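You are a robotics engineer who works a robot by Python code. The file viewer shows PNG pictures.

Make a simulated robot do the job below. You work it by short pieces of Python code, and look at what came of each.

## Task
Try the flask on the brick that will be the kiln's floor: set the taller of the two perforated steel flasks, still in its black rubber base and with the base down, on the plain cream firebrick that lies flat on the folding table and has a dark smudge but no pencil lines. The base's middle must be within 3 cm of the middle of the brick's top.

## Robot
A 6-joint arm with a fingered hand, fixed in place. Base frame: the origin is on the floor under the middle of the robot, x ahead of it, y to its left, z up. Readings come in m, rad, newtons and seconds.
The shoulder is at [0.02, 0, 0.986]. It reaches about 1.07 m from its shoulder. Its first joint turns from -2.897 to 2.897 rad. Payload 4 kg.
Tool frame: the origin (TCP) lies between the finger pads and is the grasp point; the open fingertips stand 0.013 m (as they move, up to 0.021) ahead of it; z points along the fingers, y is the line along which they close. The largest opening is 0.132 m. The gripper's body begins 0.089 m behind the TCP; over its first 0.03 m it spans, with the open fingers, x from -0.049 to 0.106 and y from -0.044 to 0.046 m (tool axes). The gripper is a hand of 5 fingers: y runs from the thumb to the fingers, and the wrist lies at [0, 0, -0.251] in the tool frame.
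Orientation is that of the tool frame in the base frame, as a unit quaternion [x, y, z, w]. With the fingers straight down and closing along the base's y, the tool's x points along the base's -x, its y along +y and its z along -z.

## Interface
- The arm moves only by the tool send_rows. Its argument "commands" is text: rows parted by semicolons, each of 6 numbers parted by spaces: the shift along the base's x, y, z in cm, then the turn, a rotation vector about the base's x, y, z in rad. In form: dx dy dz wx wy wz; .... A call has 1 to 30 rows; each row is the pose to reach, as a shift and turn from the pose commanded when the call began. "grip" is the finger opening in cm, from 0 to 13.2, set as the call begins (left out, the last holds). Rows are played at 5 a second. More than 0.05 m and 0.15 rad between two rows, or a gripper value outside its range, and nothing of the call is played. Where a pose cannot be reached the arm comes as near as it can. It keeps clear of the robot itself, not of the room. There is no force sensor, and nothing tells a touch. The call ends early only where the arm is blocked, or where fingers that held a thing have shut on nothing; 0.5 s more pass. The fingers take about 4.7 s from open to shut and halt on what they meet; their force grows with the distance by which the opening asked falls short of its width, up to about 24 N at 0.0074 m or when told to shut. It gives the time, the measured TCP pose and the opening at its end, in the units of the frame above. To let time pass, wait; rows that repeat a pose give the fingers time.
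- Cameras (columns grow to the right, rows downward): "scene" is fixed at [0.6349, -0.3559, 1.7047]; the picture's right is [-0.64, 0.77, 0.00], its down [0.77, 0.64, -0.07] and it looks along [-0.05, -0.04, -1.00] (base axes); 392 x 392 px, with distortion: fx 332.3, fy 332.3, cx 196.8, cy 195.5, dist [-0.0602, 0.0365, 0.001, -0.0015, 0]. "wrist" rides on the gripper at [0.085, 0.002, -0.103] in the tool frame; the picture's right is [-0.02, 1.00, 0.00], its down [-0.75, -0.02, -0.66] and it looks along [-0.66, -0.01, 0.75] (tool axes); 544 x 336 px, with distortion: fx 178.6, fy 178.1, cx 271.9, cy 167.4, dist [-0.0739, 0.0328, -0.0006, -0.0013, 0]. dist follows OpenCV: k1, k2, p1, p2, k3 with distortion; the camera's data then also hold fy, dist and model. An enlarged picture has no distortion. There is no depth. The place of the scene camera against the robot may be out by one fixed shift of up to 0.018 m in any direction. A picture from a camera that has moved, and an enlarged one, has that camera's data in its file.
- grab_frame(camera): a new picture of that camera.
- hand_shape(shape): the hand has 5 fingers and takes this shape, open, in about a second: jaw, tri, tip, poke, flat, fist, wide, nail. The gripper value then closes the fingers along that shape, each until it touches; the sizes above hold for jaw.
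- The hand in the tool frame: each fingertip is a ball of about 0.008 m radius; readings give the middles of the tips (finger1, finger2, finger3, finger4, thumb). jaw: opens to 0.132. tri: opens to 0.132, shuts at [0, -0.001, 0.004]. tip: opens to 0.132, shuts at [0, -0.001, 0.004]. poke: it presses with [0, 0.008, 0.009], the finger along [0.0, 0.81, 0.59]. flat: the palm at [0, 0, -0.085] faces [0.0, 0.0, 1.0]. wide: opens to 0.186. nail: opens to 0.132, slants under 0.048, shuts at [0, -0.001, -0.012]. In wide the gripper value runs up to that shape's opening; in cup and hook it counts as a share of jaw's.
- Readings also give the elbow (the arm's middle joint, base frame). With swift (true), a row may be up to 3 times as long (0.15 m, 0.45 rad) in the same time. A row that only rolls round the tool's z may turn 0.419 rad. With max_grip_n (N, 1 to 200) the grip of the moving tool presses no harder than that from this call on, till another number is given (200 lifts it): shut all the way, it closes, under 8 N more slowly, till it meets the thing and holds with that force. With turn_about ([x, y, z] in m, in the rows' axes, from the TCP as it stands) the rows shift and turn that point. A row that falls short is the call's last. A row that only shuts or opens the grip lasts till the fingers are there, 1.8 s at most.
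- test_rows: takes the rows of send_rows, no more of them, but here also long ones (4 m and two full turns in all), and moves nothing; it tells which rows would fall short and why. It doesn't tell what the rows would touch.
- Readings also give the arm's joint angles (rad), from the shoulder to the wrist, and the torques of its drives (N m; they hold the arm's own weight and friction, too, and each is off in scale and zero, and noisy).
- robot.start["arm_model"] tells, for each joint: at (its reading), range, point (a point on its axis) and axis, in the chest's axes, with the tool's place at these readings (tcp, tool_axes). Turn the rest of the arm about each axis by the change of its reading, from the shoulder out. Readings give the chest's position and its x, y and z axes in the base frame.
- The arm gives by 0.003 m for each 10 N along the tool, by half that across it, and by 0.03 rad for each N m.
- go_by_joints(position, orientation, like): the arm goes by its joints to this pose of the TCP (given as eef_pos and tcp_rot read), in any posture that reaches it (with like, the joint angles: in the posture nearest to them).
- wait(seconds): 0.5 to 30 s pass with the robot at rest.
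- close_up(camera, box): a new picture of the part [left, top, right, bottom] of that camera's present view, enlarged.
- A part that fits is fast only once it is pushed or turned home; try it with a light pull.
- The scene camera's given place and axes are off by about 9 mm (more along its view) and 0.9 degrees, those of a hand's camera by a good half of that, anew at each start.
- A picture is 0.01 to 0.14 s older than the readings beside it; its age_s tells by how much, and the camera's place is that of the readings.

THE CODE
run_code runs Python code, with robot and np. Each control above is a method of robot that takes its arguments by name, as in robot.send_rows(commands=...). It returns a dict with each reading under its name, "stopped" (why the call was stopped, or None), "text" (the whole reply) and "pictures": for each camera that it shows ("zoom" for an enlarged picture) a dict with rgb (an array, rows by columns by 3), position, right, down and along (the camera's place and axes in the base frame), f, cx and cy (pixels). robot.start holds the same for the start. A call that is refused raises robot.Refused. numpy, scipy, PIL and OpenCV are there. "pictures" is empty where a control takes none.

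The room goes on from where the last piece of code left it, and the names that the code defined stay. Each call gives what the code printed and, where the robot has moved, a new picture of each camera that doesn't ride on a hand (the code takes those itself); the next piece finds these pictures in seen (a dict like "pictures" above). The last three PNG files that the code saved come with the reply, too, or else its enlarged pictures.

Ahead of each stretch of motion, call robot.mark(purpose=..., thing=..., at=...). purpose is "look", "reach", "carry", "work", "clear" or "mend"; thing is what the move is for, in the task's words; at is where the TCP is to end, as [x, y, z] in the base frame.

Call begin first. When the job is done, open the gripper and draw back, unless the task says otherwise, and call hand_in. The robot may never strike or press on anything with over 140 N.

Request:
begin()

```text
The code runs in /workdir/runs/start0.
t: 0.0
eef_pos: [0.2212, -0.4054, 1.0056]
tcp_rot: [-0.001, 1.0, -0.001, 0.0]
grip_width: 0.1318
shape: jaw
fingertips: [[0.0356, 0.0735, 0.0052], [0.0115, 0.0739, 0.0056], [-0.0126, 0.0746, 0.0056], [-0.0351, 0.0741, 0.0053], [-0.0004, -0.0756, 0.0028]]
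joint angles: [1.11, 0.209, 0.0, 1.951, -0.002, 0.983, -2.679]
joint torques: [0.05, -14.75, -0.08, -7.02, 0.05, 0.19, 0.05]
elbow: [0.076, -0.1184, 1.4199]
chest position: [0.0004, 0.0004, 0.9858]
chest axes: [[1.0, -0.0002, 0.0], [0.0002, 1.0, 0.0], [0.0, 0.0, 1.0]]
at 0 s; pictures: scene
```

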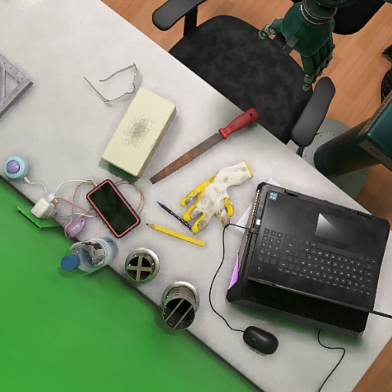

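```python
import numpy as np, cv2
from PIL import Image
print(robot.start.keys())
print(robot.start['arm_model'])
p=robot.start['pictures']['scene']
print({k:v for k,v in p.items() if k!='rgb'})
Z={}
def zoom(name,cam,box):
    r=robot.close_up(camera=cam,box=box)
    z=r['pictures']['zoom']; Z[name]=z
    Image.fromarray(z['rgb']).save(name+'.png')
    print(name,z['rgb'].shape,{k:v for k,v in z.items() if k!='rgb'})
    return z
zoom('full','scene',[0,0,392,392])
zoom('flasks','scene',[115,235,215,335])
zoom('brick','scene',[85,80,195,190])
```

```text
dict_keys(['stopped', 'text', 't', 'eef_pos', 'tcp_rot', 'grip_width', 'shape', 'fingertips', 'joint angles', 'joint torques', 'elbow', 'chest position', 'chest axes', 'pictures', 'arm_model'])
{'at': [1.11038, 0.20909, 0.0, 1.9511, -0.0014, 0.98175, -2.6796], 'range': [[-2.86234, 2.86234], [-1.46608, 2.05949], [0.0, 0.0], [0.03491, 2.56563], [-1.46608, 1.46608], [-2.00713, 2.00713], [-3.00197, 3.00197]], 'point': [[0.02, 0.0, -0.1761], [0.02, 0.0, 0.0], [0.0326, -0.0254, 0.1334], [0.0795, -0.1199, 0.4364], [0.1903, -0.3435, 0.3181], [0.2215, -0.406, 0.2714], [0.2215, -0.406, 0.2014]], 'axis': [[0.0, 0.0, -1.0], [0.8959, 0.4443, 0.0], [0.0, 0.0, 0.0], [0.8959, 0.4443, 0.0], [-0.247, 0.4981, -0.8312], [0.8954, 0.4453, 0.0008], [0.0005, 0.0008, -1.0]], 'slides': [False, False, False, False, False, False, False], 'tcp': [0.2216, -0.4058, 0.02], 'tool_axes': [[-1.0, 0.0005, -0.0005], [0.0005, 1.0, 0.0008], [0.0005, 0.0008, -1.0]]}
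{'position': array([ 0.6349, -0.3559,  1.7047]), 'right': array([-0.6366,  0.7712,  0.    ]), 'down': array([ 0.7693,  0.6351, -0.0693]), 'along': array([-0.0534, -0.0441, -0.9976]), 'f': 332.3, 'cx': 196.8, 'cy': 195.5, 'fy': 332.3, 'dist': array([-0.0602,  0.0365,  0.001 , -0.0015,  0.    ]), 'model': 'radial', 'age_s': 0.047}
full (392, 392, 3) {'position': array([ 0.6349, -0.3559,  1.7047]), 'right': array([-0.6366,  0.7712,  0.    ]), 'down': array([ 0.7693,  0.6351, -0.0693]), 'along': array([-0.0534, -0.0441, -0.9976]), 'f': 323.6, 'cx': 196.0, 'cy': 195.8, 'age_s': 0.047}
flasks (392, 392, 3) {'position': array([ 0.6349, -0.3559,  1.7047]), 'right': array([-0.6366,  0.7712,  0.    ]), 'down': array([ 0.7693,  0.6351, -0.0693]), 'along': array([-0.0534, -0.0441, -0.9976]), 'f': 1285.0, 'cx': 319.8, 'cy': -153.0, 'age_s': 0.047}
brick (392, 392, 3) {'position': array([ 0.6349, -0.3559,  1.7047]), 'right': array([-0.6366,  0.7712,  0.    ]), 'down': array([ 0.7693,  0.6351, -0.0693]), 'along': array([-0.0534, -0.0441, -0.9976]), 'f': 1168.4, 'cx': 397.8, 'cy': 411.1, 'age_s': 0.047}
at 0 s; pictures: full.png, flasks.png, brick.png
```

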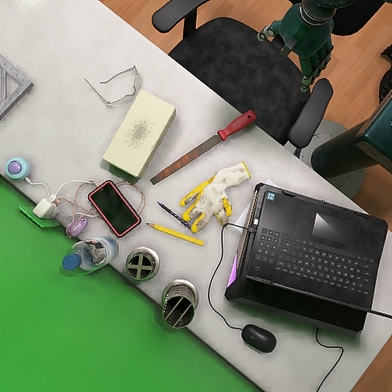

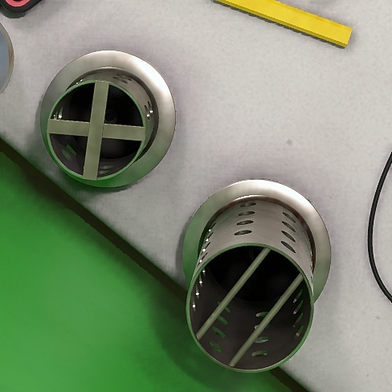

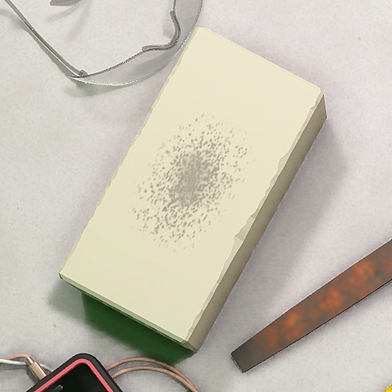

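```python
def big(name,z,s=2):
    im=Image.fromarray(z['rgb']); im.resize((im.width*s,im.height*s),Image.LANCZOS).save(name+'.png')
z=zoom('tall','scene',[148,272,214,338]); big('tall',z)
z=zoom('short','scene',[110,233,176,299]); big('short',z)
r=robot.grab_frame(camera='wrist'); w0=r['pictures']['wrist']; big('w0',w0)
print({k:v for k,v in w0.items() if k!='rgb'})
```

```text
tall (392, 392, 3) {'position': array([ 0.6349, -0.3559,  1.7047]), 'right': array([-0.6366,  0.7712,  0.    ]), 'down': array([ 0.7693,  0.6351, -0.0693]), 'along': array([-0.0534, -0.0441, -0.9976]), 'f': 1940.2, 'cx': 288.4, 'cy': -447.8, 'age_s': 0.047}
short (392, 392, 3) {'position': array([ 0.6349, -0.3559,  1.7047]), 'right': array([-0.6366,  0.7712,  0.    ]), 'down': array([ 0.7693,  0.6351, -0.0693]), 'along': array([-0.0534, -0.0441, -0.9976]), 'f': 1952.3, 'cx': 513.7, 'cy': -220.7, 'age_s': 0.047}
{'position': array([ 0.1369, -0.4044,  1.1085]), 'right': array([0.0229, 0.9998, 0.0013]), 'down': array([ 0.7519, -0.018 ,  0.6591]), 'along': array([ 0.659 , -0.014 , -0.7521]), 'f': 178.6, 'cx': 271.9, 'cy': 167.4, 'fy': 178.1, 'dist': array([-0.0739,  0.0328, -0.0006, -0.0013,  0.    ]), 'model': 'radial', 'age_s': 0.037}
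at 0 s; pictures: tall.png, short.png, w0.png
```

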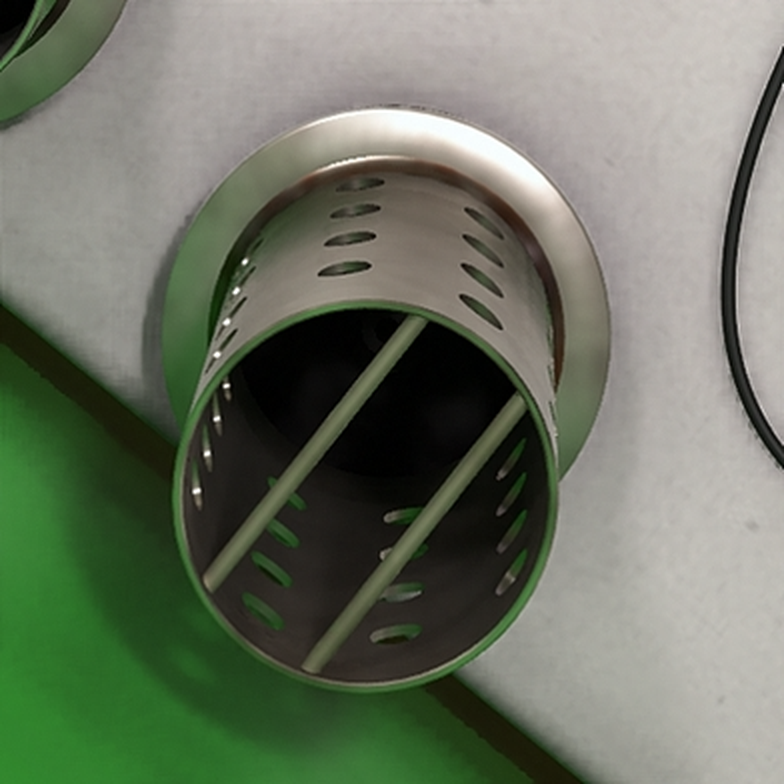

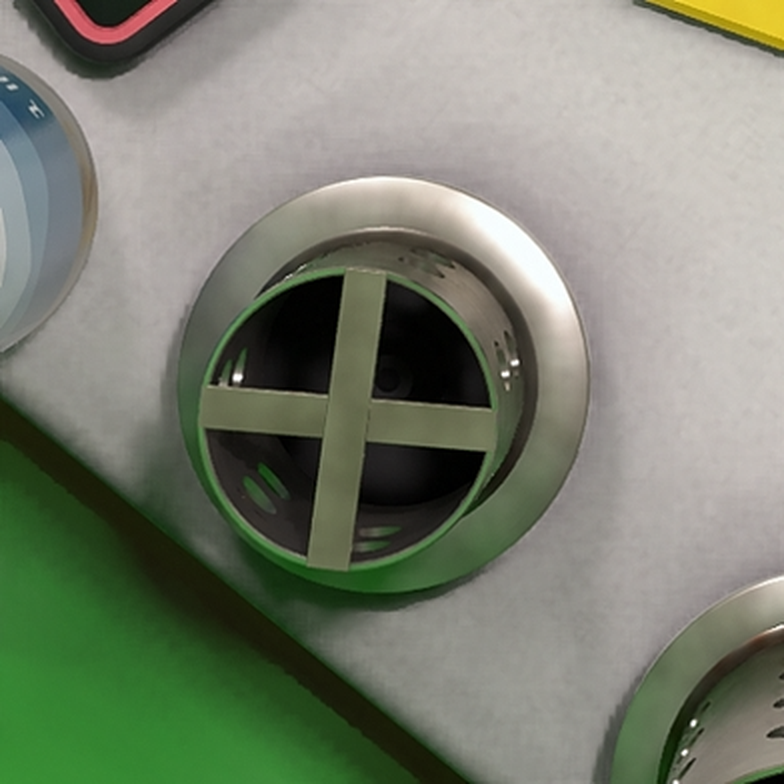

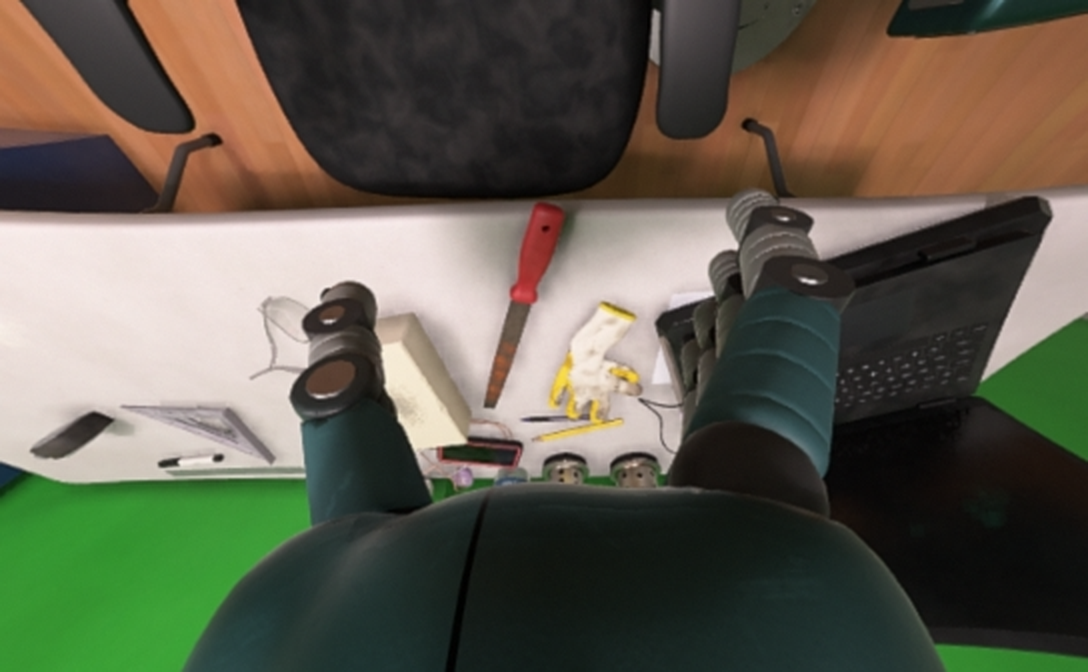

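```python
z=zoom('wfl','wrist',[260,200,350,256]); big('wfl',z)
z=zoom('wbr','wrist',[160,145,290,235]); big('wbr',z)
z=zoom('wmid','wrist',[200,90,360,230]); big('wmid',z)
```

```text
wfl (333, 544, 3) {'position': array([ 0.1369, -0.4044,  1.1085]), 'right': array([0.0229, 0.9998, 0.0013]), 'down': array([ 0.7519, -0.018 ,  0.6591]), 'along': array([ 0.659 , -0.014 , -0.7521]), 'f': 1011.6, 'cx': 77.7, 'cy': -185.9, 'age_s': 0.037}
wbr (333, 544, 3) {'position': array([ 0.1369, -0.4044,  1.1085]), 'right': array([0.0229, 0.9998, 0.0013]), 'down': array([ 0.7519, -0.018 ,  0.6591]), 'along': array([ 0.659 , -0.014 , -0.7521]), 'f': 640.1, 'cx': 445.5, 'cy': 82.1, 'age_s': 0.037}
wmid (333, 544, 3) {'position': array([ 0.1369, -0.4044,  1.1085]), 'right': array([0.0229, 0.9998, 0.0013]), 'down': array([ 0.7519, -0.018 ,  0.6591]), 'along': array([ 0.659 , -0.014 , -0.7521]), 'f': 412.2, 'cx': 251.9, 'cy': 184.1, 'age_s': 0.037}
at 0 s; pictures: wfl.png, wbr.png, wmid.png
```

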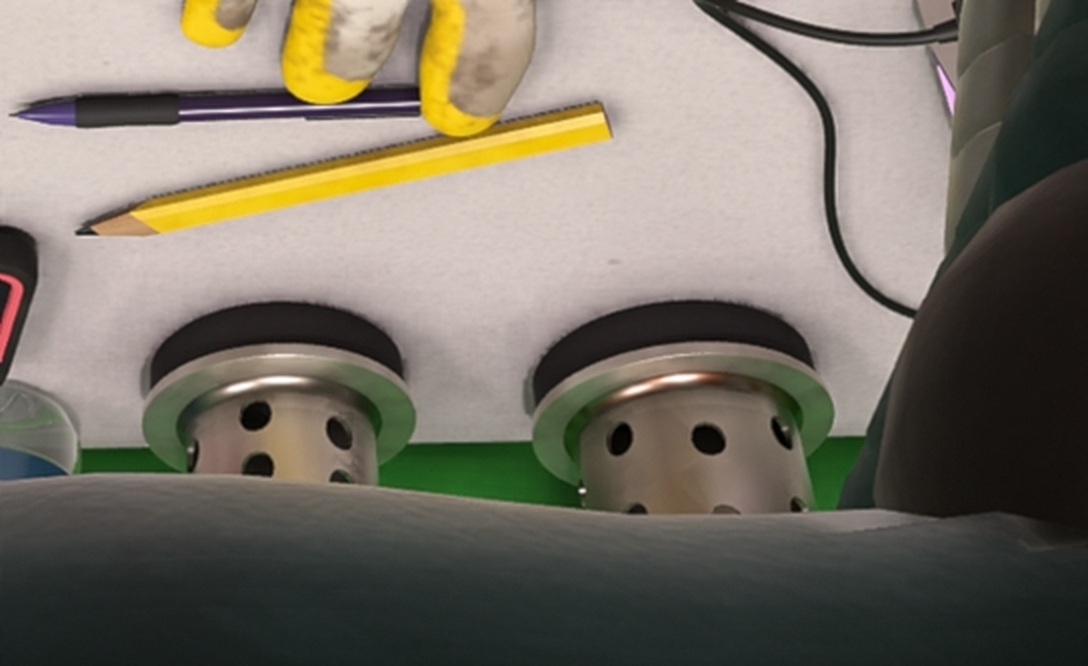

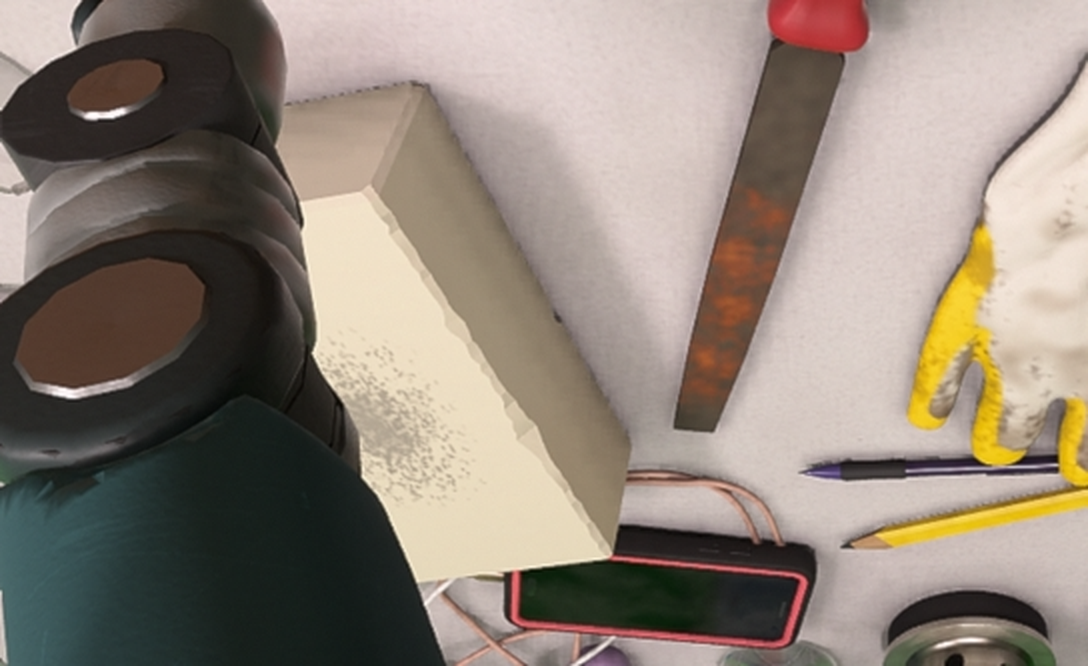

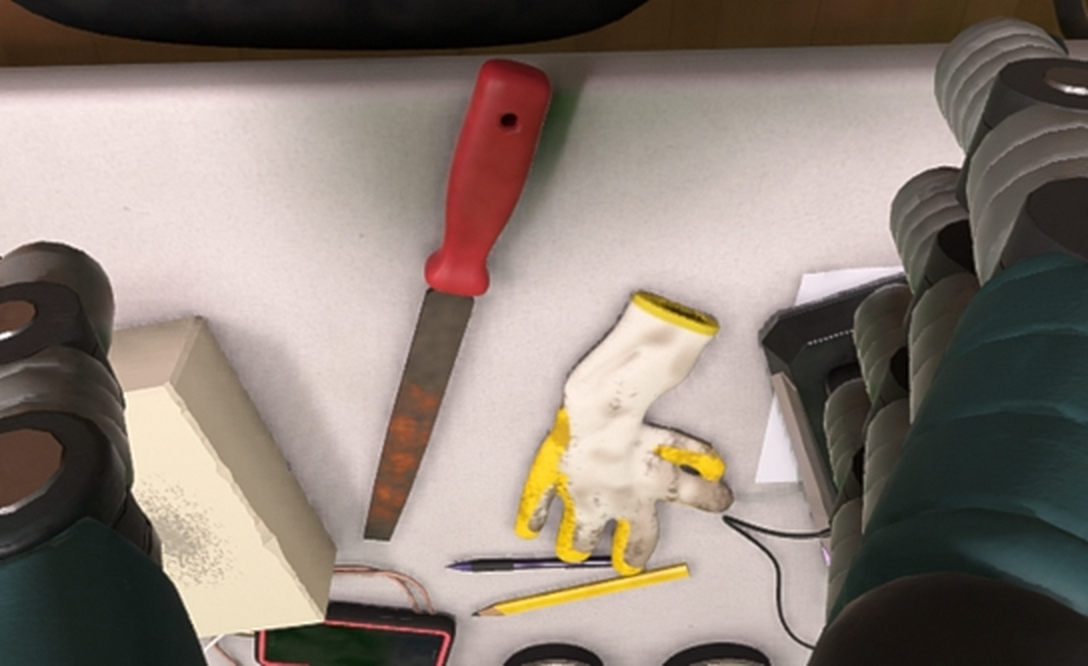

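```python
def ray(z,u,v):
    if 'dist' in z:
        K=np.array([[z['f'],0,z['cx']],[0,z['fy'],z['cy']],[0,0,1.]])
        x,y=cv2.undistortPoints(np.array([[[u,v]]],float),K,np.array(z['dist']))[0,0]
    else:
        x=(u-z['cx'])/z['f']; y=(v-z['cy'])/z['f']
    d=x*np.array(z['right'])+y*np.array(z['down'])+np.array(z['along'])
    return np.array(z['position']),d/np.linalg.norm(d)
def tri(*rs):
    A=np.zeros((3,3));b=np.zeros(3)
    for o,d in rs:
        M=np.eye(3)-np.outer(d,d);A+=M;b+=M@o
    p=np.linalg.solve(A,b)
    return p,[np.round(np.cross(d,np.cross(d,p-o)),4) for o,d in rs]
def onz(z,u,v,h):
    o,d=ray(z,u,v); return o+d*(h-o[2])/d[2]
def proj(z,P):
    q=np.atleast_2d(P)-z['position']
    c=np.stack([q@z['right'],q@z['down'],q@z['along']],1)
    if 'dist' in z:
        K=np.array([[z['f'],0,z['cx']],[0,z['fy'],z['cy']],[0,0,1.]])
        return cv2.projectPoints(c,np.zeros(3),np.zeros(3),K,np.array(z['dist']))[0][:,0]
    return np.stack([c[:,0]/c[:,2]*z['f']+z['cx'],c[:,1]/c[:,2]*z['f']+z['cy']],1)
np.set_printoptions(precision=4,suppress=True)
pairs={'file1':(('wbr',675/2,428/2),('brick',232,355)),'file2':(('wbr',714/2,431/2),('brick',243,373)),
'pencilend':(('wfl',608/2,120/2),('flasks',350,37)),'spot':(('wfl',614/2,261/2),('flasks',290,143)),
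'brickTopNear':(('wbr',368/2,190/2),('brick',320,92)),'brickTopFar':(('wbr',610/2,557/2),('brick',187,343)),
'brickBotFar':(('wbr',630/2,440/2),('brick',195,353)),'brickBotNear':(('wbr',422/2,83/2),('brick',327,118))}
for k,(a,b) in pairs.items():
    print(k,*tri(ray(Z[a[0]],*a[1:]),ray(Z[b[0]],*b[1:])))
z=zoom('hand','scene',[250,0,350,100]); big('hand',z)
from scipy.spatial.transform import Rotation as Rot
R0=Rot.from_quat(robot.start['tcp_rot'])
tips=R0.apply(robot.start['fingertips'])+robot.start['eef_pos']
print(tips, proj(z,tips)*2)
z=zoom('lap','scene',[200,160,392,392]); big('lap',z)
z=zoom('left','scene',[0,140,160,300]); big('left',z)
```

```text
file1 [ 0.6356 -0.5277  0.7299] [array([ 0.0007,  0.0084, -0.0015]), array([-0.0007, -0.0084,  0.0015])]
file2 [ 0.6412 -0.5104  0.7279] [array([ 0.0006,  0.0091, -0.0015]), array([-0.0006, -0.0091,  0.0015])]
pencilend [ 0.6771 -0.2821  0.7318] [array([-0.0017,  0.0082,  0.0005]), array([ 0.0017, -0.0082, -0.0005])]
spot [ 0.7672 -0.2671  0.7265] [array([-0.0015,  0.0074,  0.0004]), array([ 0.0015, -0.0074, -0.0004])]
brickTopNear [ 0.4295 -0.6001  0.7834] [array([ 0.0022,  0.0082, -0.0027]), array([-0.0022, -0.0082,  0.0027])]
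brickTopFar [ 0.6512 -0.551   0.7897] [array([ 0.001 ,  0.0074, -0.0016]), array([-0.001 , -0.0074,  0.0016])]
brickBotFar [ 0.6545 -0.5539  0.7226] [array([ 0.001 ,  0.0086, -0.0018]), array([-0.001 , -0.0086,  0.0018])]
brickBotNear [ 0.4292 -0.5976  0.7233] [array([ 0.0019,  0.0082, -0.0025]), array([-0.0019, -0.0082,  0.0025])]
hand (392, 392, 3) {'position': array([ 0.6349, -0.3559,  1.7047]), 'right': array([-0.6366,  0.7712,  0.    ]), 'down': array([ 0.7693,  0.6351, -0.0693]), 'along': array([-0.0534, -0.0441, -0.9976]), 'f': 1245.3, 'cx': -199.6, 'cy': 752.5, 'age_s': 0.047}
[[ 0.1855 -0.332   1.0003]
 [ 0.2096 -0.3315  0.9999]
 [ 0.2337 -0.3308  0.9999]
 [ 0.2562 -0.3312  1.0002]
 [ 0.2218 -0.481   1.003 ]] [[646.0583 538.0342]
 [595.8338 601.6032]
 [546.821  665.4145]
 [498.1411 722.3366]
 [170.8034 311.6034]]
lap (392, 392, 3) {'position': array([ 0.6349, -0.3559,  1.7047]), 'right': array([-0.6366,  0.7712,  0.    ]), 'down': array([ 0.7693,  0.6351, -0.0693]), 'along': array([-0.0534, -0.0441, -0.9976]), 'f': 548.2, 'cx': 58.3, 'cy': 59.8, 'age_s': 0.047}
left (392, 392, 3) {'position': array([ 0.6349, -0.3559,  1.7047]), 'right': array([-0.6366,  0.7712,  0.    ]), 'down': array([ 0.7693,  0.6351, -0.0693]), 'along': array([-0.0534, -0.0441, -0.9976]), 'f': 797.7, 'cx': 480.3, 'cy': 136.3, 'age_s': 0.047}
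at 0 s; pictures: hand.png, lap.png, left.png
```

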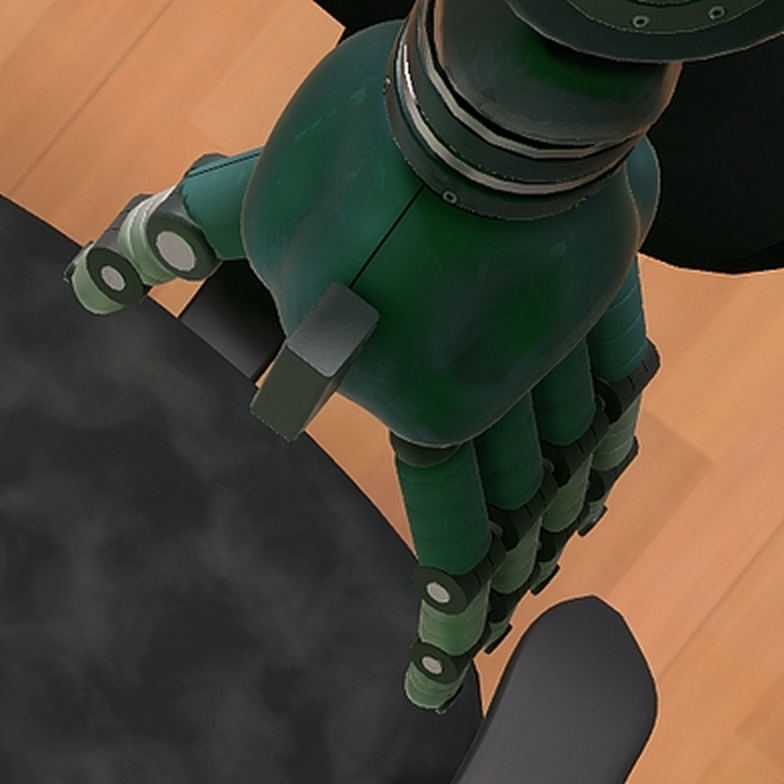

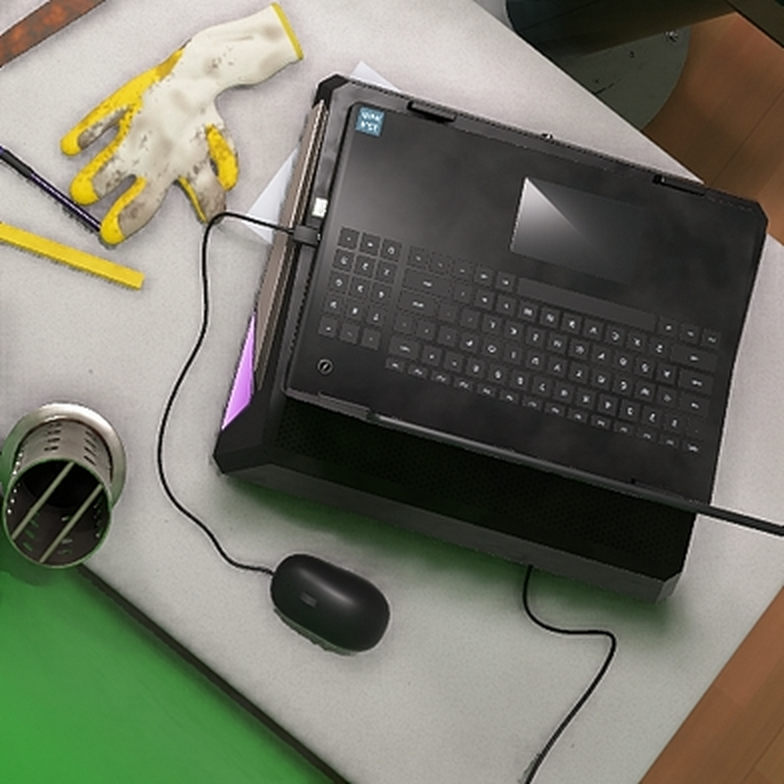

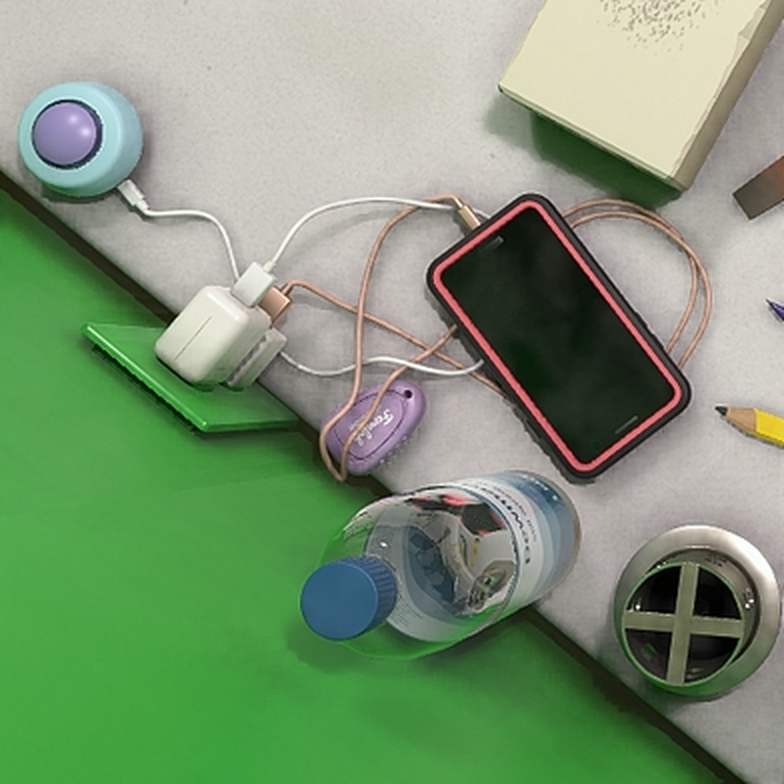

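```python
z=zoom('lapedge','scene',[225,225,325,325]); big('lapedge',z)
z=zoom('wlap','wrist',[320,90,544,336]); big('wlap',z)
z=zoom('lapr','scene',[312,200,392,345]); big('lapr',z)
```

```text
lapedge (392, 392, 3) {'position': array([ 0.6349, -0.3559,  1.7047]), 'right': array([-0.6366,  0.7712,  0.    ]), 'down': array([ 0.7693,  0.6351, -0.0693]), 'along': array([-0.0534, -0.0441, -0.9976]), 'f': 1275.7, 'cx': -108.6, 'cy': -113.0, 'age_s': 0.047}
wlap (333, 544, 3) {'position': array([ 0.1369, -0.4044,  1.1085]), 'right': array([0.0229, 0.9998, 0.0013]), 'down': array([ 0.7519, -0.018 ,  0.6591]), 'along': array([ 0.659 , -0.014 , -0.7521]), 'f': 230.5, 'cx': 166.9, 'cy': 104.5, 'age_s': 0.037}
lapr (392, 392, 3) {'position': array([ 0.6349, -0.3559,  1.7047]), 'right': array([-0.6366,  0.7712,  0.    ]), 'down': array([ 0.7693,  0.6351, -0.0693]), 'along': array([-0.0534, -0.0441, -0.9976]), 'f': 877.5, 'cx': -142.1, 'cy': -11.9, 'age_s': 0.047}
at 0 s; pictures: lapedge.png, wlap.png, lapr.png
```

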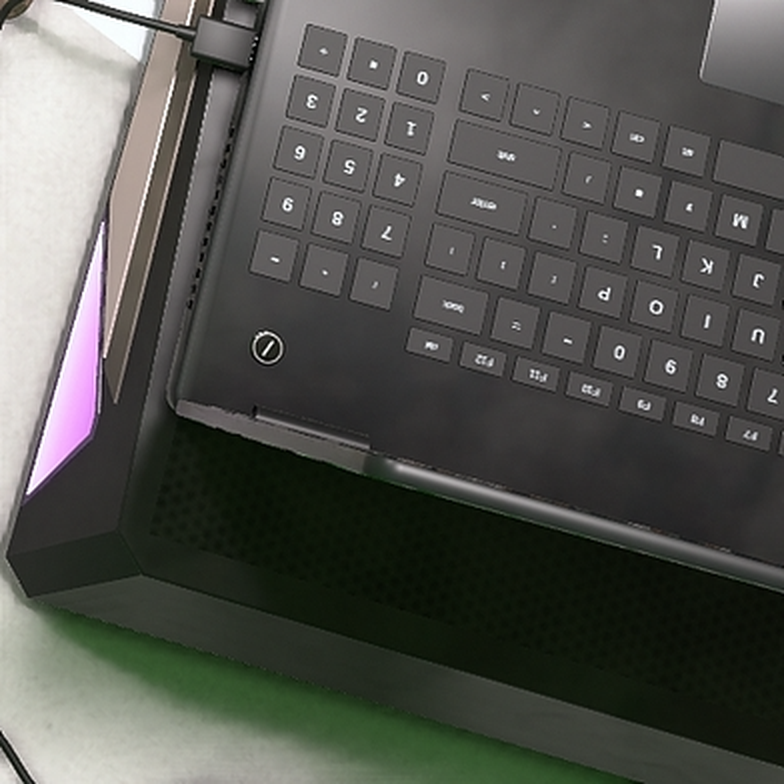

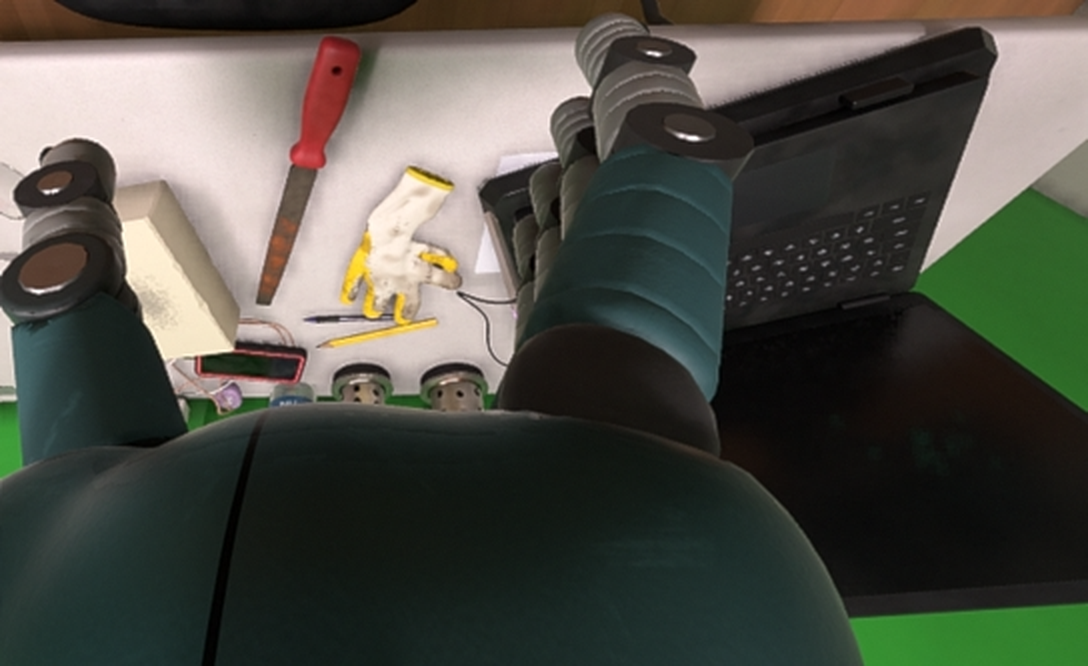

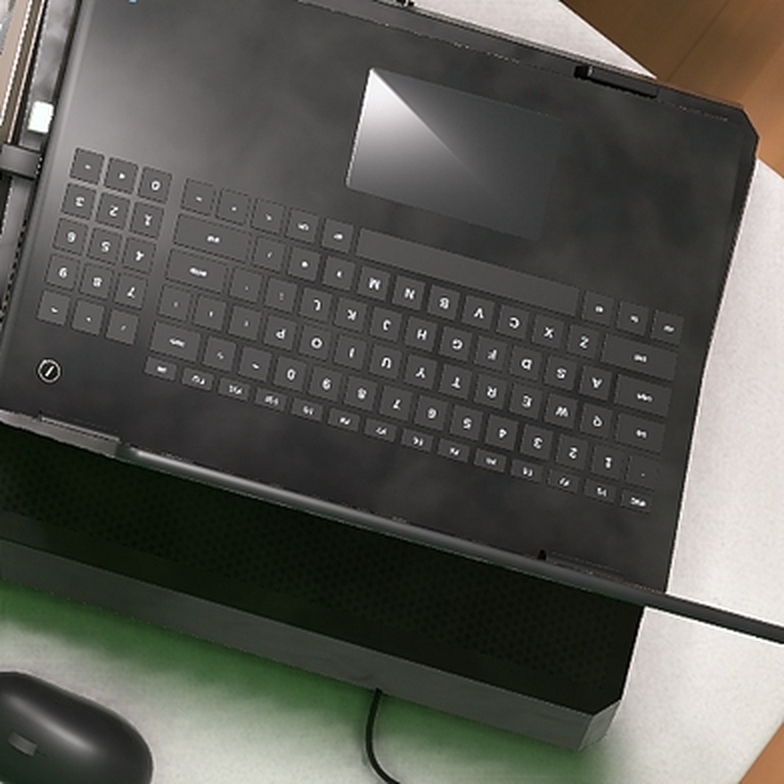

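```python
from scipy.optimize import least_squares
def corr(z,c):
    z=dict(z); R=Rot.from_rotvec(c[3:6])
    z['position']=z['position']+c[:3]
    for k in ('right','down','along'): z[k]=R.apply(z[k])
    return z
def corrw(z,c): # correction in camera frame
    M=np.stack([z['right'],z['down'],z['along']],1)
    return corr(z,np.r_[M@c[:3],M@c[3:6]])
pairs['penciltip']=(('wfl',76/2,233/2),('left',716/2,409/2))
pairs['pentip']=(('wfl',10/2,115/2),('left',766/2,299/2))
pairs['paper']=(('wmid',803/2,274/2),('lap',361/2,62/2))
pairs['paper2']=(('wmid',755/2,482/2),('lap',243/2,224/2))
known=[('hand',432/2,692/2,tips[3]),('hand',94/2,292/2,tips[4])]
def cam(n,x): return corrw(Z[n],x[6:12]) if n[0]=='w' else corr(Z[n],x[:6])
def res(x):
    r=list(x[:3]/[.008,.008,.01])+list(x[3:6]/.01)+list(x[6:9]/.003)+list(x[9:12]/.006)
    for k,obs in pairs.items():
        p,e=tri2(*[ray(cam(a[0],x),*a[1:]) for a in obs]); r+=list(np.ravel(e)/.001)
    for n,u,v,P in known:
        o,d=ray(cam(n,x),u,v); r+=list(np.cross(d,P-o)/.003)
    return np.array(r)
def tri2(*rs):
    A=np.zeros((3,3));b=np.zeros(3)
    for o,d in rs:
        M=np.eye(3)-np.outer(d,d);A+=M;b+=M@o
    p=np.linalg.solve(A,b)
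    return p,[np.cross(d,np.cross(d,p-o)) for o,d in rs]
X=least_squares(res,np.zeros(12),x_scale=.01).x; print(X)
for k,obs in pairs.items():
    p,e=tri2(*[ray(cam(a[0],X),*a[1:]) for a in obs]); print(k,p,np.linalg.norm(e[0]).round(4))
C=lambda n:cam(n,X)
print('hingeR',tri2(ray(C('wlap'),918/2,292/2),ray(C('lapr'),668/2,593/2)))
print('esc',tri2(ray(C('wlap'),900/2,270/2),ray(C('lapr'),637/2,500/2)))
for h in (.78,.8,.82): print('hingeL',onz(C('lapedge'),177/2,408/2,h))
for h in (1.0,1.03,1.06): print('screenTopL',onz(C('lapedge'),372/2,465/2,h))
zt=.725
print('tall flange',onz(C('tall'),193,166,zt+.025),'top',onz(C('tall'),183,248,zt+.162))
print('short flange',onz(C('short'),192.5,192.5,zt+.025),'top',onz(C('short'),174,209,zt+.078))
print('edge',onz(C('tall'),0,150,zt),onz(C('tall'),290,390,zt),'wall',onz(C('tall'),0,171,zt),onz(C('tall'),272,390,zt))
print('bottle',onz(C('left'),520/2,535/2,zt+.02),onz(C('left'),340/2,600/2,zt+.22))
B=np.array([onz(C('brick'),u,v,.787) for u,v in [(201,25),(323,89),(189,345),(58,277)]]);print(B,B.mean(0))
```

```text
[-0.004   0.0099 -0.0051  0.0082  0.0043 -0.0097  0.0005 -0.0005 -0.0031
 -0.0004  0.001   0.0002]
file1 [ 0.625  -0.516   0.7375] 0.0001
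file2 [ 0.6309 -0.4991  0.7352] 0.0006
pencilend [ 0.6708 -0.2734  0.7363] 0.0001
spot [ 0.7599 -0.259   0.7315] 0.0002
brickTopNear [ 0.4201 -0.5851  0.7931] 0.0002
brickTopFar [ 0.6401 -0.5392  0.7963] 0.0006
brickBotFar [ 0.6431 -0.5417  0.7305] 0.0004
brickBotNear [ 0.42   -0.5824  0.7347] 0.0003
penciltip [ 0.7312 -0.4428  0.7356] 0.0
pentip [ 0.6611 -0.4605  0.738 ] 0.0007
paper [ 0.3985 -0.2441  0.7353] 0.0
paper2 [ 0.5763 -0.2369  0.7316] 0.001
hingeR (array([0.5203, 0.1824, 0.815 ]), [array([-0.,  0.,  0.]), array([ 0., -0., -0.])])
esc (array([0.4924, 0.147 , 0.8092]), [array([-0.0005,  0.0005,  0.0003]), array([ 0.0005, -0.0005, -0.0003])])
hingeL [ 0.6648 -0.1274  0.78  ]
hingeL [ 0.664  -0.1322  0.8   ]
hingeL [ 0.6633 -0.1369  0.82  ]
screenTopL [ 0.6354 -0.1291  1.    ]
screenTopL [ 0.6352 -0.1384  1.03  ]
screenTopL [ 0.635  -0.1477  1.06  ]
tall flange [ 0.834  -0.2294  0.75  ] top [ 0.8328 -0.2286  0.887 ]
short flange [ 0.8271 -0.3744  0.75  ] top [ 0.8271 -0.3746  0.803 ]
edge [ 0.893  -0.3053  0.725 ] [ 0.8929 -0.1215  0.725 ] wall [ 0.9008 -0.2988  0.725 ] [ 0.8985 -0.1284  0.725 ]
bottle [ 0.8604 -0.4845  0.745 ] [ 0.8879 -0.5013  0.945 ]
[[ 0.4363 -0.6953  0.787 ]
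 [ 0.4152 -0.5866  0.787 ]
 [ 0.6405 -0.5384  0.787 ]
 [ 0.6639 -0.6527  0.787 ]] [ 0.539  -0.6182  0.787 ]
at 0 s; pictures: none, as the robot has not moved
```

```python
from scipy.spatial.transform import Slerp
def ori(psi,t):
    psi,t=np.radians([psi,t])
    z=np.array([np.cos(t)*np.cos(psi),np.cos(t)*np.sin(psi),-np.sin(t)]); y=np.array([-np.sin(psi),np.cos(psi),0])
    return Rot.from_matrix(np.stack([np.cross(y,z),y,z],1))
cmd=[np.array([0.2215,-0.4057,1.006]),Rot.from_quat([0,1,0,0])]
def bez(P,s):
    P=[np.array(p,float) for p in P]
    while len(P)>1: P=[a*(1-s)+b*s for a,b in zip(P[:-1],P[1:])]
    return P[0]
def path(ctrl,R1,n,start=None,rot=(0,1)):
    p0,Ra=start or cmd
    P=[p0]+list(ctrl); ss=np.linspace(0,1,400); pts=np.array([bez(P,s) for s in ss])
    L=np.r_[0,np.cumsum(np.linalg.norm(np.diff(pts,axis=0),axis=1))]; L/=L[-1]
    sl=Slerp([0,1],Rot.concatenate([Ra,R1])); out=[]
    for i in range(1,n+1):
        e=(1-np.cos(np.pi*i/n))/2
        out.append((bez(P,np.interp(e,L,ss)),sl(np.clip((e-rot[0])/(rot[1]-rot[0]),0,1))))
    return out
def rows(ps):
    return '; '.join(' '.join('%.4f'%v for v in np.r_[(p-cmd[0])*100,(R*cmd[1].inv()).as_rotvec()]) for p,R in ps)
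def steps(ps):
    q=[tuple(cmd)]+ps
    return max(np.linalg.norm(a[0]-b[0]) for a,b in zip(q,q[1:])),max((a[1]*b[1].inv()).magnitude() for a,b in zip(q,q[1:]))
def go(ps,**k):
    r=robot.send_rows(commands=rows(ps),**k); cmd[0],cmd[1]=ps[-1]; print(r['text']); return r
Rg=ori(20,35); hd=np.array([np.cos(np.radians(20)),np.sin(np.radians(20)),0])
G=np.array([.833,-.230,.845]); PRE=G-.13*hd+[0,0,.035]
p1=path([PRE-.15*hd+[0,0,.05],PRE],Rg,20); print(PRE,steps(p1))
print(robot.test_rows(commands=rows(p1+[(G,Rg),(G+[-.02,-.01,.1],Rg),(np.array([.54,-.618,.95]),ori(-25,35)),(np.array([.54,-.618,.908]),ori(-25,35))]))['text'])
```

```text
[ 0.7108 -0.2745  0.88  ] (np.float64(0.04087062338105326), 0.07952785243273246)
every row is in reach
fingertips at the last pose, as now bent (base frame): [[0.557, -0.544, 0.876], [0.569, -0.55, 0.895], [0.581, -0.556, 0.915], [0.593, -0.561, 0.933], [0.51, -0.688, 0.906]]
at 0 s; pictures: scene
```

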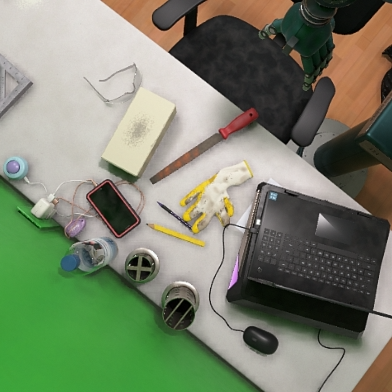

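```python
robot.mark(purpose='reach',thing='the taller perforated steel flask',at=G.tolist())
r1=go(p1)
w1=robot.grab_frame(camera='wrist')['pictures']['wrist']; Z['w1']=w1; big('w1',w1)
z=zoom('w1z','wrist',[130,0,414,190]); big('w1z',z)
```

```text
t: 4.4
eef_pos: [0.7112, -0.2736, 0.8812]
tcp_rot: [-0.152, 0.874, 0.079, 0.454]
grip_width: 0.1318
shape: jaw
fingertips: [[0.0356, 0.0735, 0.0052], [0.0115, 0.0739, 0.0056], [-0.0126, 0.0746, 0.0056], [-0.0351, 0.0741, 0.0053], [-0.0004, -0.0756, 0.0028]]
joint angles: [0.703, 0.834, 0.0, 1.641, -0.789, 0.035, -2.321]
joint torques: [0.08, -27.85, -0.01, -5.45, -1.46, -0.78, 0.07]
elbow: [0.2965, -0.2358, 1.2601]
joints allow a turn about the tool's z of: [5.236, -0.698]
chest position: [0.0004, 0.0004, 0.9858]
chest axes: [[1.0, 0.0, 0.0], [0.0, 1.0, 0.0], [0.0, 0.0, 1.0]]
w1z (333, 544, 3) {'position': array([ 0.5857, -0.3169,  0.8697]), 'right': array([-0.3271,  0.9448,  0.0192]), 'down': array([-0.0945, -0.0529,  0.9941]), 'along': array([0.9403, 0.3234, 0.1066]), 'f': 299.8, 'cx': 270.8, 'cy': 293.0, 'age_s': 0.052}
at 4 s; pictures: scene, w1.png, w1z.png
```

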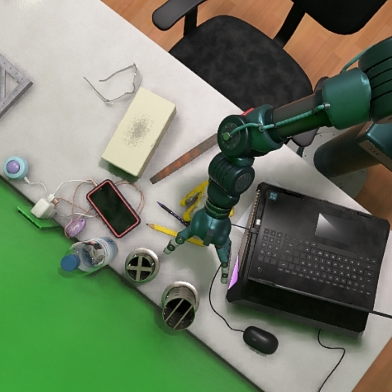

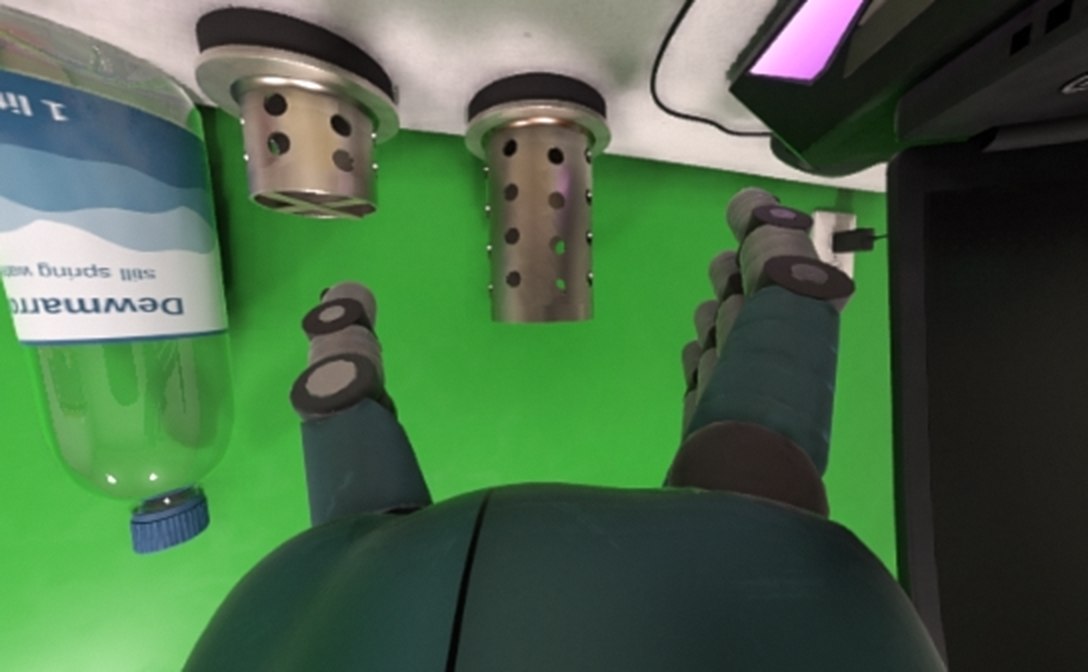

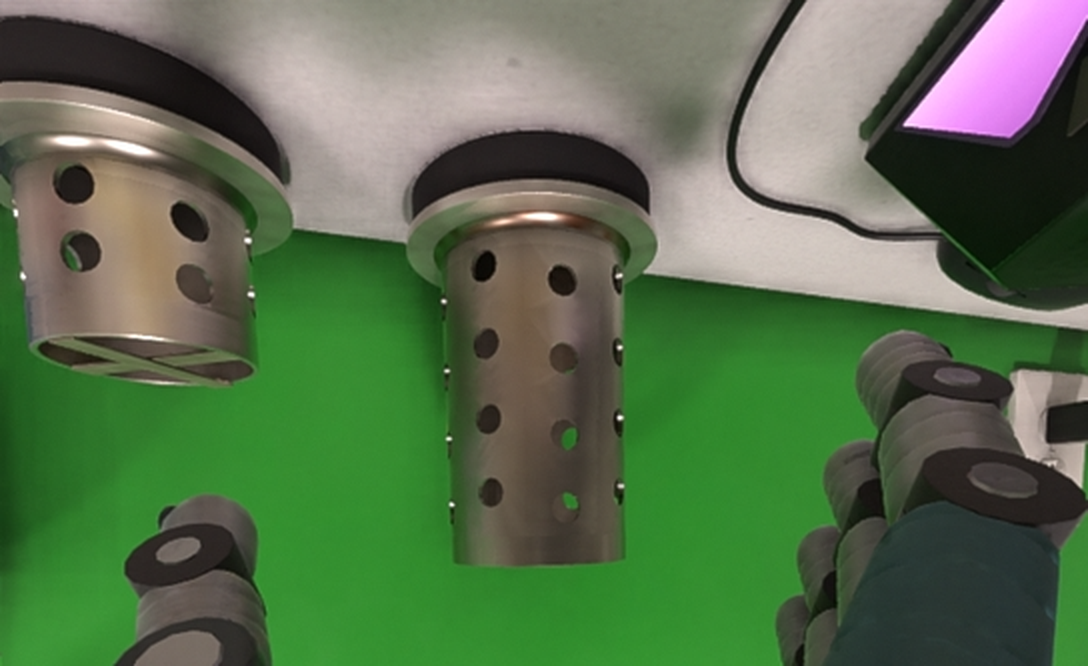

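```python
z=zoom('hand2','scene',[150,195,250,295]); big('hand2',z)
R1=Rot.from_quat(r1['tcp_rot']); tips1=R1.apply(r1['fingertips'])+r1['eef_pos']
print(tips1,proj(C('hand2'),tips1)*2)
pairs['spot']=(('wfl',614/2,261/2),('flasks',290,143),('w1z',514/2,62/2))
pairs['hole1']=(('wfl',620/2,438/2),('tall',360/2,184/2),('w1z',484/2,265/2))
pairs['hole2']=(('wfl',708/2,438/2),('tall',483/2,220/2),('w1z',562/2,280/2))
pairs['hole3']=(('tall',345/2,268/2),('w1z',490/2,493/2))
pairs['hole4']=(('tall',481/2,311/2),('w1z',566/2,507/2))
pairs['shole1']=(('wfl',256/2,415/2),('w1z',74/2,184/2))
pairs['shole2']=(('wfl',340/2,432/2),('w1z',189/2,220/2))
X=least_squares(res,X,x_scale=.01).x; print(X)
for k,obs in pairs.items():
    p,e=tri2(*[ray(cam(a[0],X),*a[1:]) for a in obs]); print(k,p,np.linalg.norm(e[0]).round(4))
print('top',tri2(ray(C('tall'),183,248),ray(C('w1z'),540/2,561/2)))
print('flange',tri2(ray(C('tall'),193,166),ray(C('w1z'),532/2,250/2)))
print(proj(C('hand2'),tips1)*2)
```

```text
hand2 (392, 392, 3) {'position': array([ 0.6349, -0.3559,  1.7047]), 'right': array([-0.6366,  0.7712,  0.    ]), 'down': array([ 0.7693,  0.6351, -0.0693]), 'along': array([-0.0534, -0.0441, -0.9976]), 'f': 1294.6, 'cx': 183.0, 'cy': 1.8, 'age_s': 0.029}
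[[ 0.6711 -0.2099  0.8491]
 [ 0.6843 -0.2047  0.8686]
 [ 0.6971 -0.1994  0.8883]
 [ 0.7093 -0.1956  0.9069]
 [ 0.7391 -0.3439  0.8799]] [[589.902  539.2547]
 [582.4596 590.954 ]
 [575.9651 644.7295]
 [566.2923 695.5545]
 [130.2179 451.9106]]
[-0.0018  0.0078  0.0018  0.0105  0.0024 -0.0122  0.0016  0.0004 -0.0049
 -0.0051 -0.0003  0.0028]
file1 [ 0.6286 -0.5167  0.7396] 0.0001
file2 [ 0.6346 -0.4997  0.7374] 0.0006
pencilend [ 0.6752 -0.273   0.739 ] 0.0002
spot [ 0.7647 -0.2588  0.735 ] 0.0004
brickTopNear [ 0.4224 -0.5858  0.7943] 0.0002
brickTopFar [ 0.6436 -0.5401  0.7987] 0.0006
brickBotFar [ 0.6468 -0.5425  0.7327] 0.0003
brickBotNear [ 0.4224 -0.5829  0.7357] 0.0003
penciltip [ 0.7355 -0.4433  0.7384] 0.0001
pentip [ 0.6651 -0.461   0.7404] 0.0007
paper [ 0.4016 -0.2427  0.7368] 0.0001
paper2 [ 0.5804 -0.236   0.7338] 0.0009
hole1 [ 0.8118 -0.258   0.7744] 0.0002
hole2 [ 0.7989 -0.2312  0.7815] 0.0002
hole3 [ 0.8114 -0.258   0.8592] 0.0002
hole4 [ 0.7991 -0.2307  0.8653] 0.0004
shole1 [ 0.8041 -0.3836  0.7682] 0.0
shole2 [ 0.808  -0.3547  0.7727] 0.0
top (array([ 0.8384, -0.2287,  0.8888]), [array([-0.0001,  0.0002,  0.    ]), array([ 0.0001, -0.0002, -0.    ])])
flange (array([ 0.8389, -0.2294,  0.7545]), [array([ 0.    , -0.0001, -0.    ]), array([-0.    ,  0.0001,  0.    ])])
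[[596.2893 526.515 ]
 [589.2026 577.6297]
 [583.0743 630.7633]
 [573.793  680.9579]
 [140.7765 441.007 ]]
at 4 s; pictures: hand2.png
```

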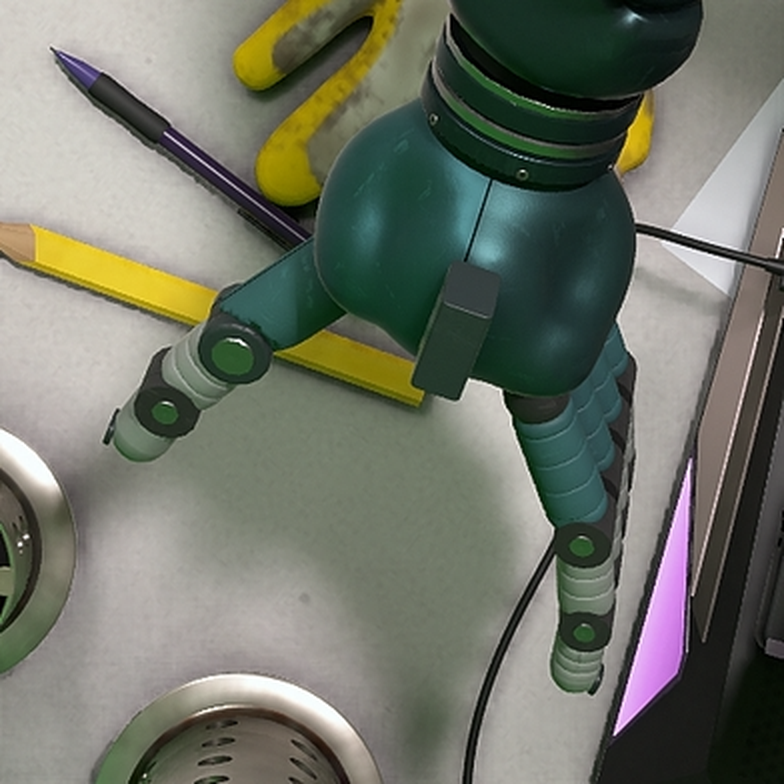

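```python
F=np.array([.839,-.229]); G=np.r_[F,.838]-.004*hd
p2=path([G],Rg,8); print(steps(p2))
robot.mark(purpose='reach',thing='the taller perforated steel flask',at=G.tolist())
r2=go(p2,grip=11.2)
w2=robot.grab_frame(camera='wrist')['pictures']['wrist']; Z['w2']=w2; big('w2',w2)
z=zoom('g2','scene',[130,250,230,350]); big('g2',z)
```

```text
(np.float64(0.026502039484369893), 1.218265062863338e-16)
t: 6.3
eef_pos: [0.8351, -0.2301, 0.8371]
tcp_rot: [-0.153, 0.874, 0.08, 0.453]
grip_width: 0.111
shape: jaw
fingertips: [[0.0355, 0.0641, 0.0049], [0.0123, 0.0643, 0.0049], [-0.0126, 0.0644, 0.0054], [-0.0351, 0.0636, 0.0051], [0.0001, -0.0659, 0.0031]]
joint angles: [0.525, 1.037, 0.0, 1.278, -0.679, 0.068, -2.117]
joint torques: [0.46, -32.39, 0.07, -6.47, -1.04, -0.93, 0.06]
elbow: [0.3759, -0.2073, 1.1822]
joints allow a turn about the tool's z of: [5.061, -0.873]
chest position: [0.0004, 0.0004, 0.9858]
chest axes: [[1.0, 0.0, 0.0], [0.0, 1.0, 0.0], [0.0, 0.0, 1.0]]
g2 (392, 392, 3) {'position': array([ 0.6349, -0.3559,  1.7047]), 'right': array([-0.6366,  0.7712,  0.    ]), 'down': array([ 0.7693,  0.6351, -0.0693]), 'along': array([-0.0534, -0.0441, -0.9976]), 'f': 1280.8, 'cx': 260.9, 'cy': -210.3, 'age_s': 0.045}
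at 6 s; pictures: scene, w2.png, g2.png
```

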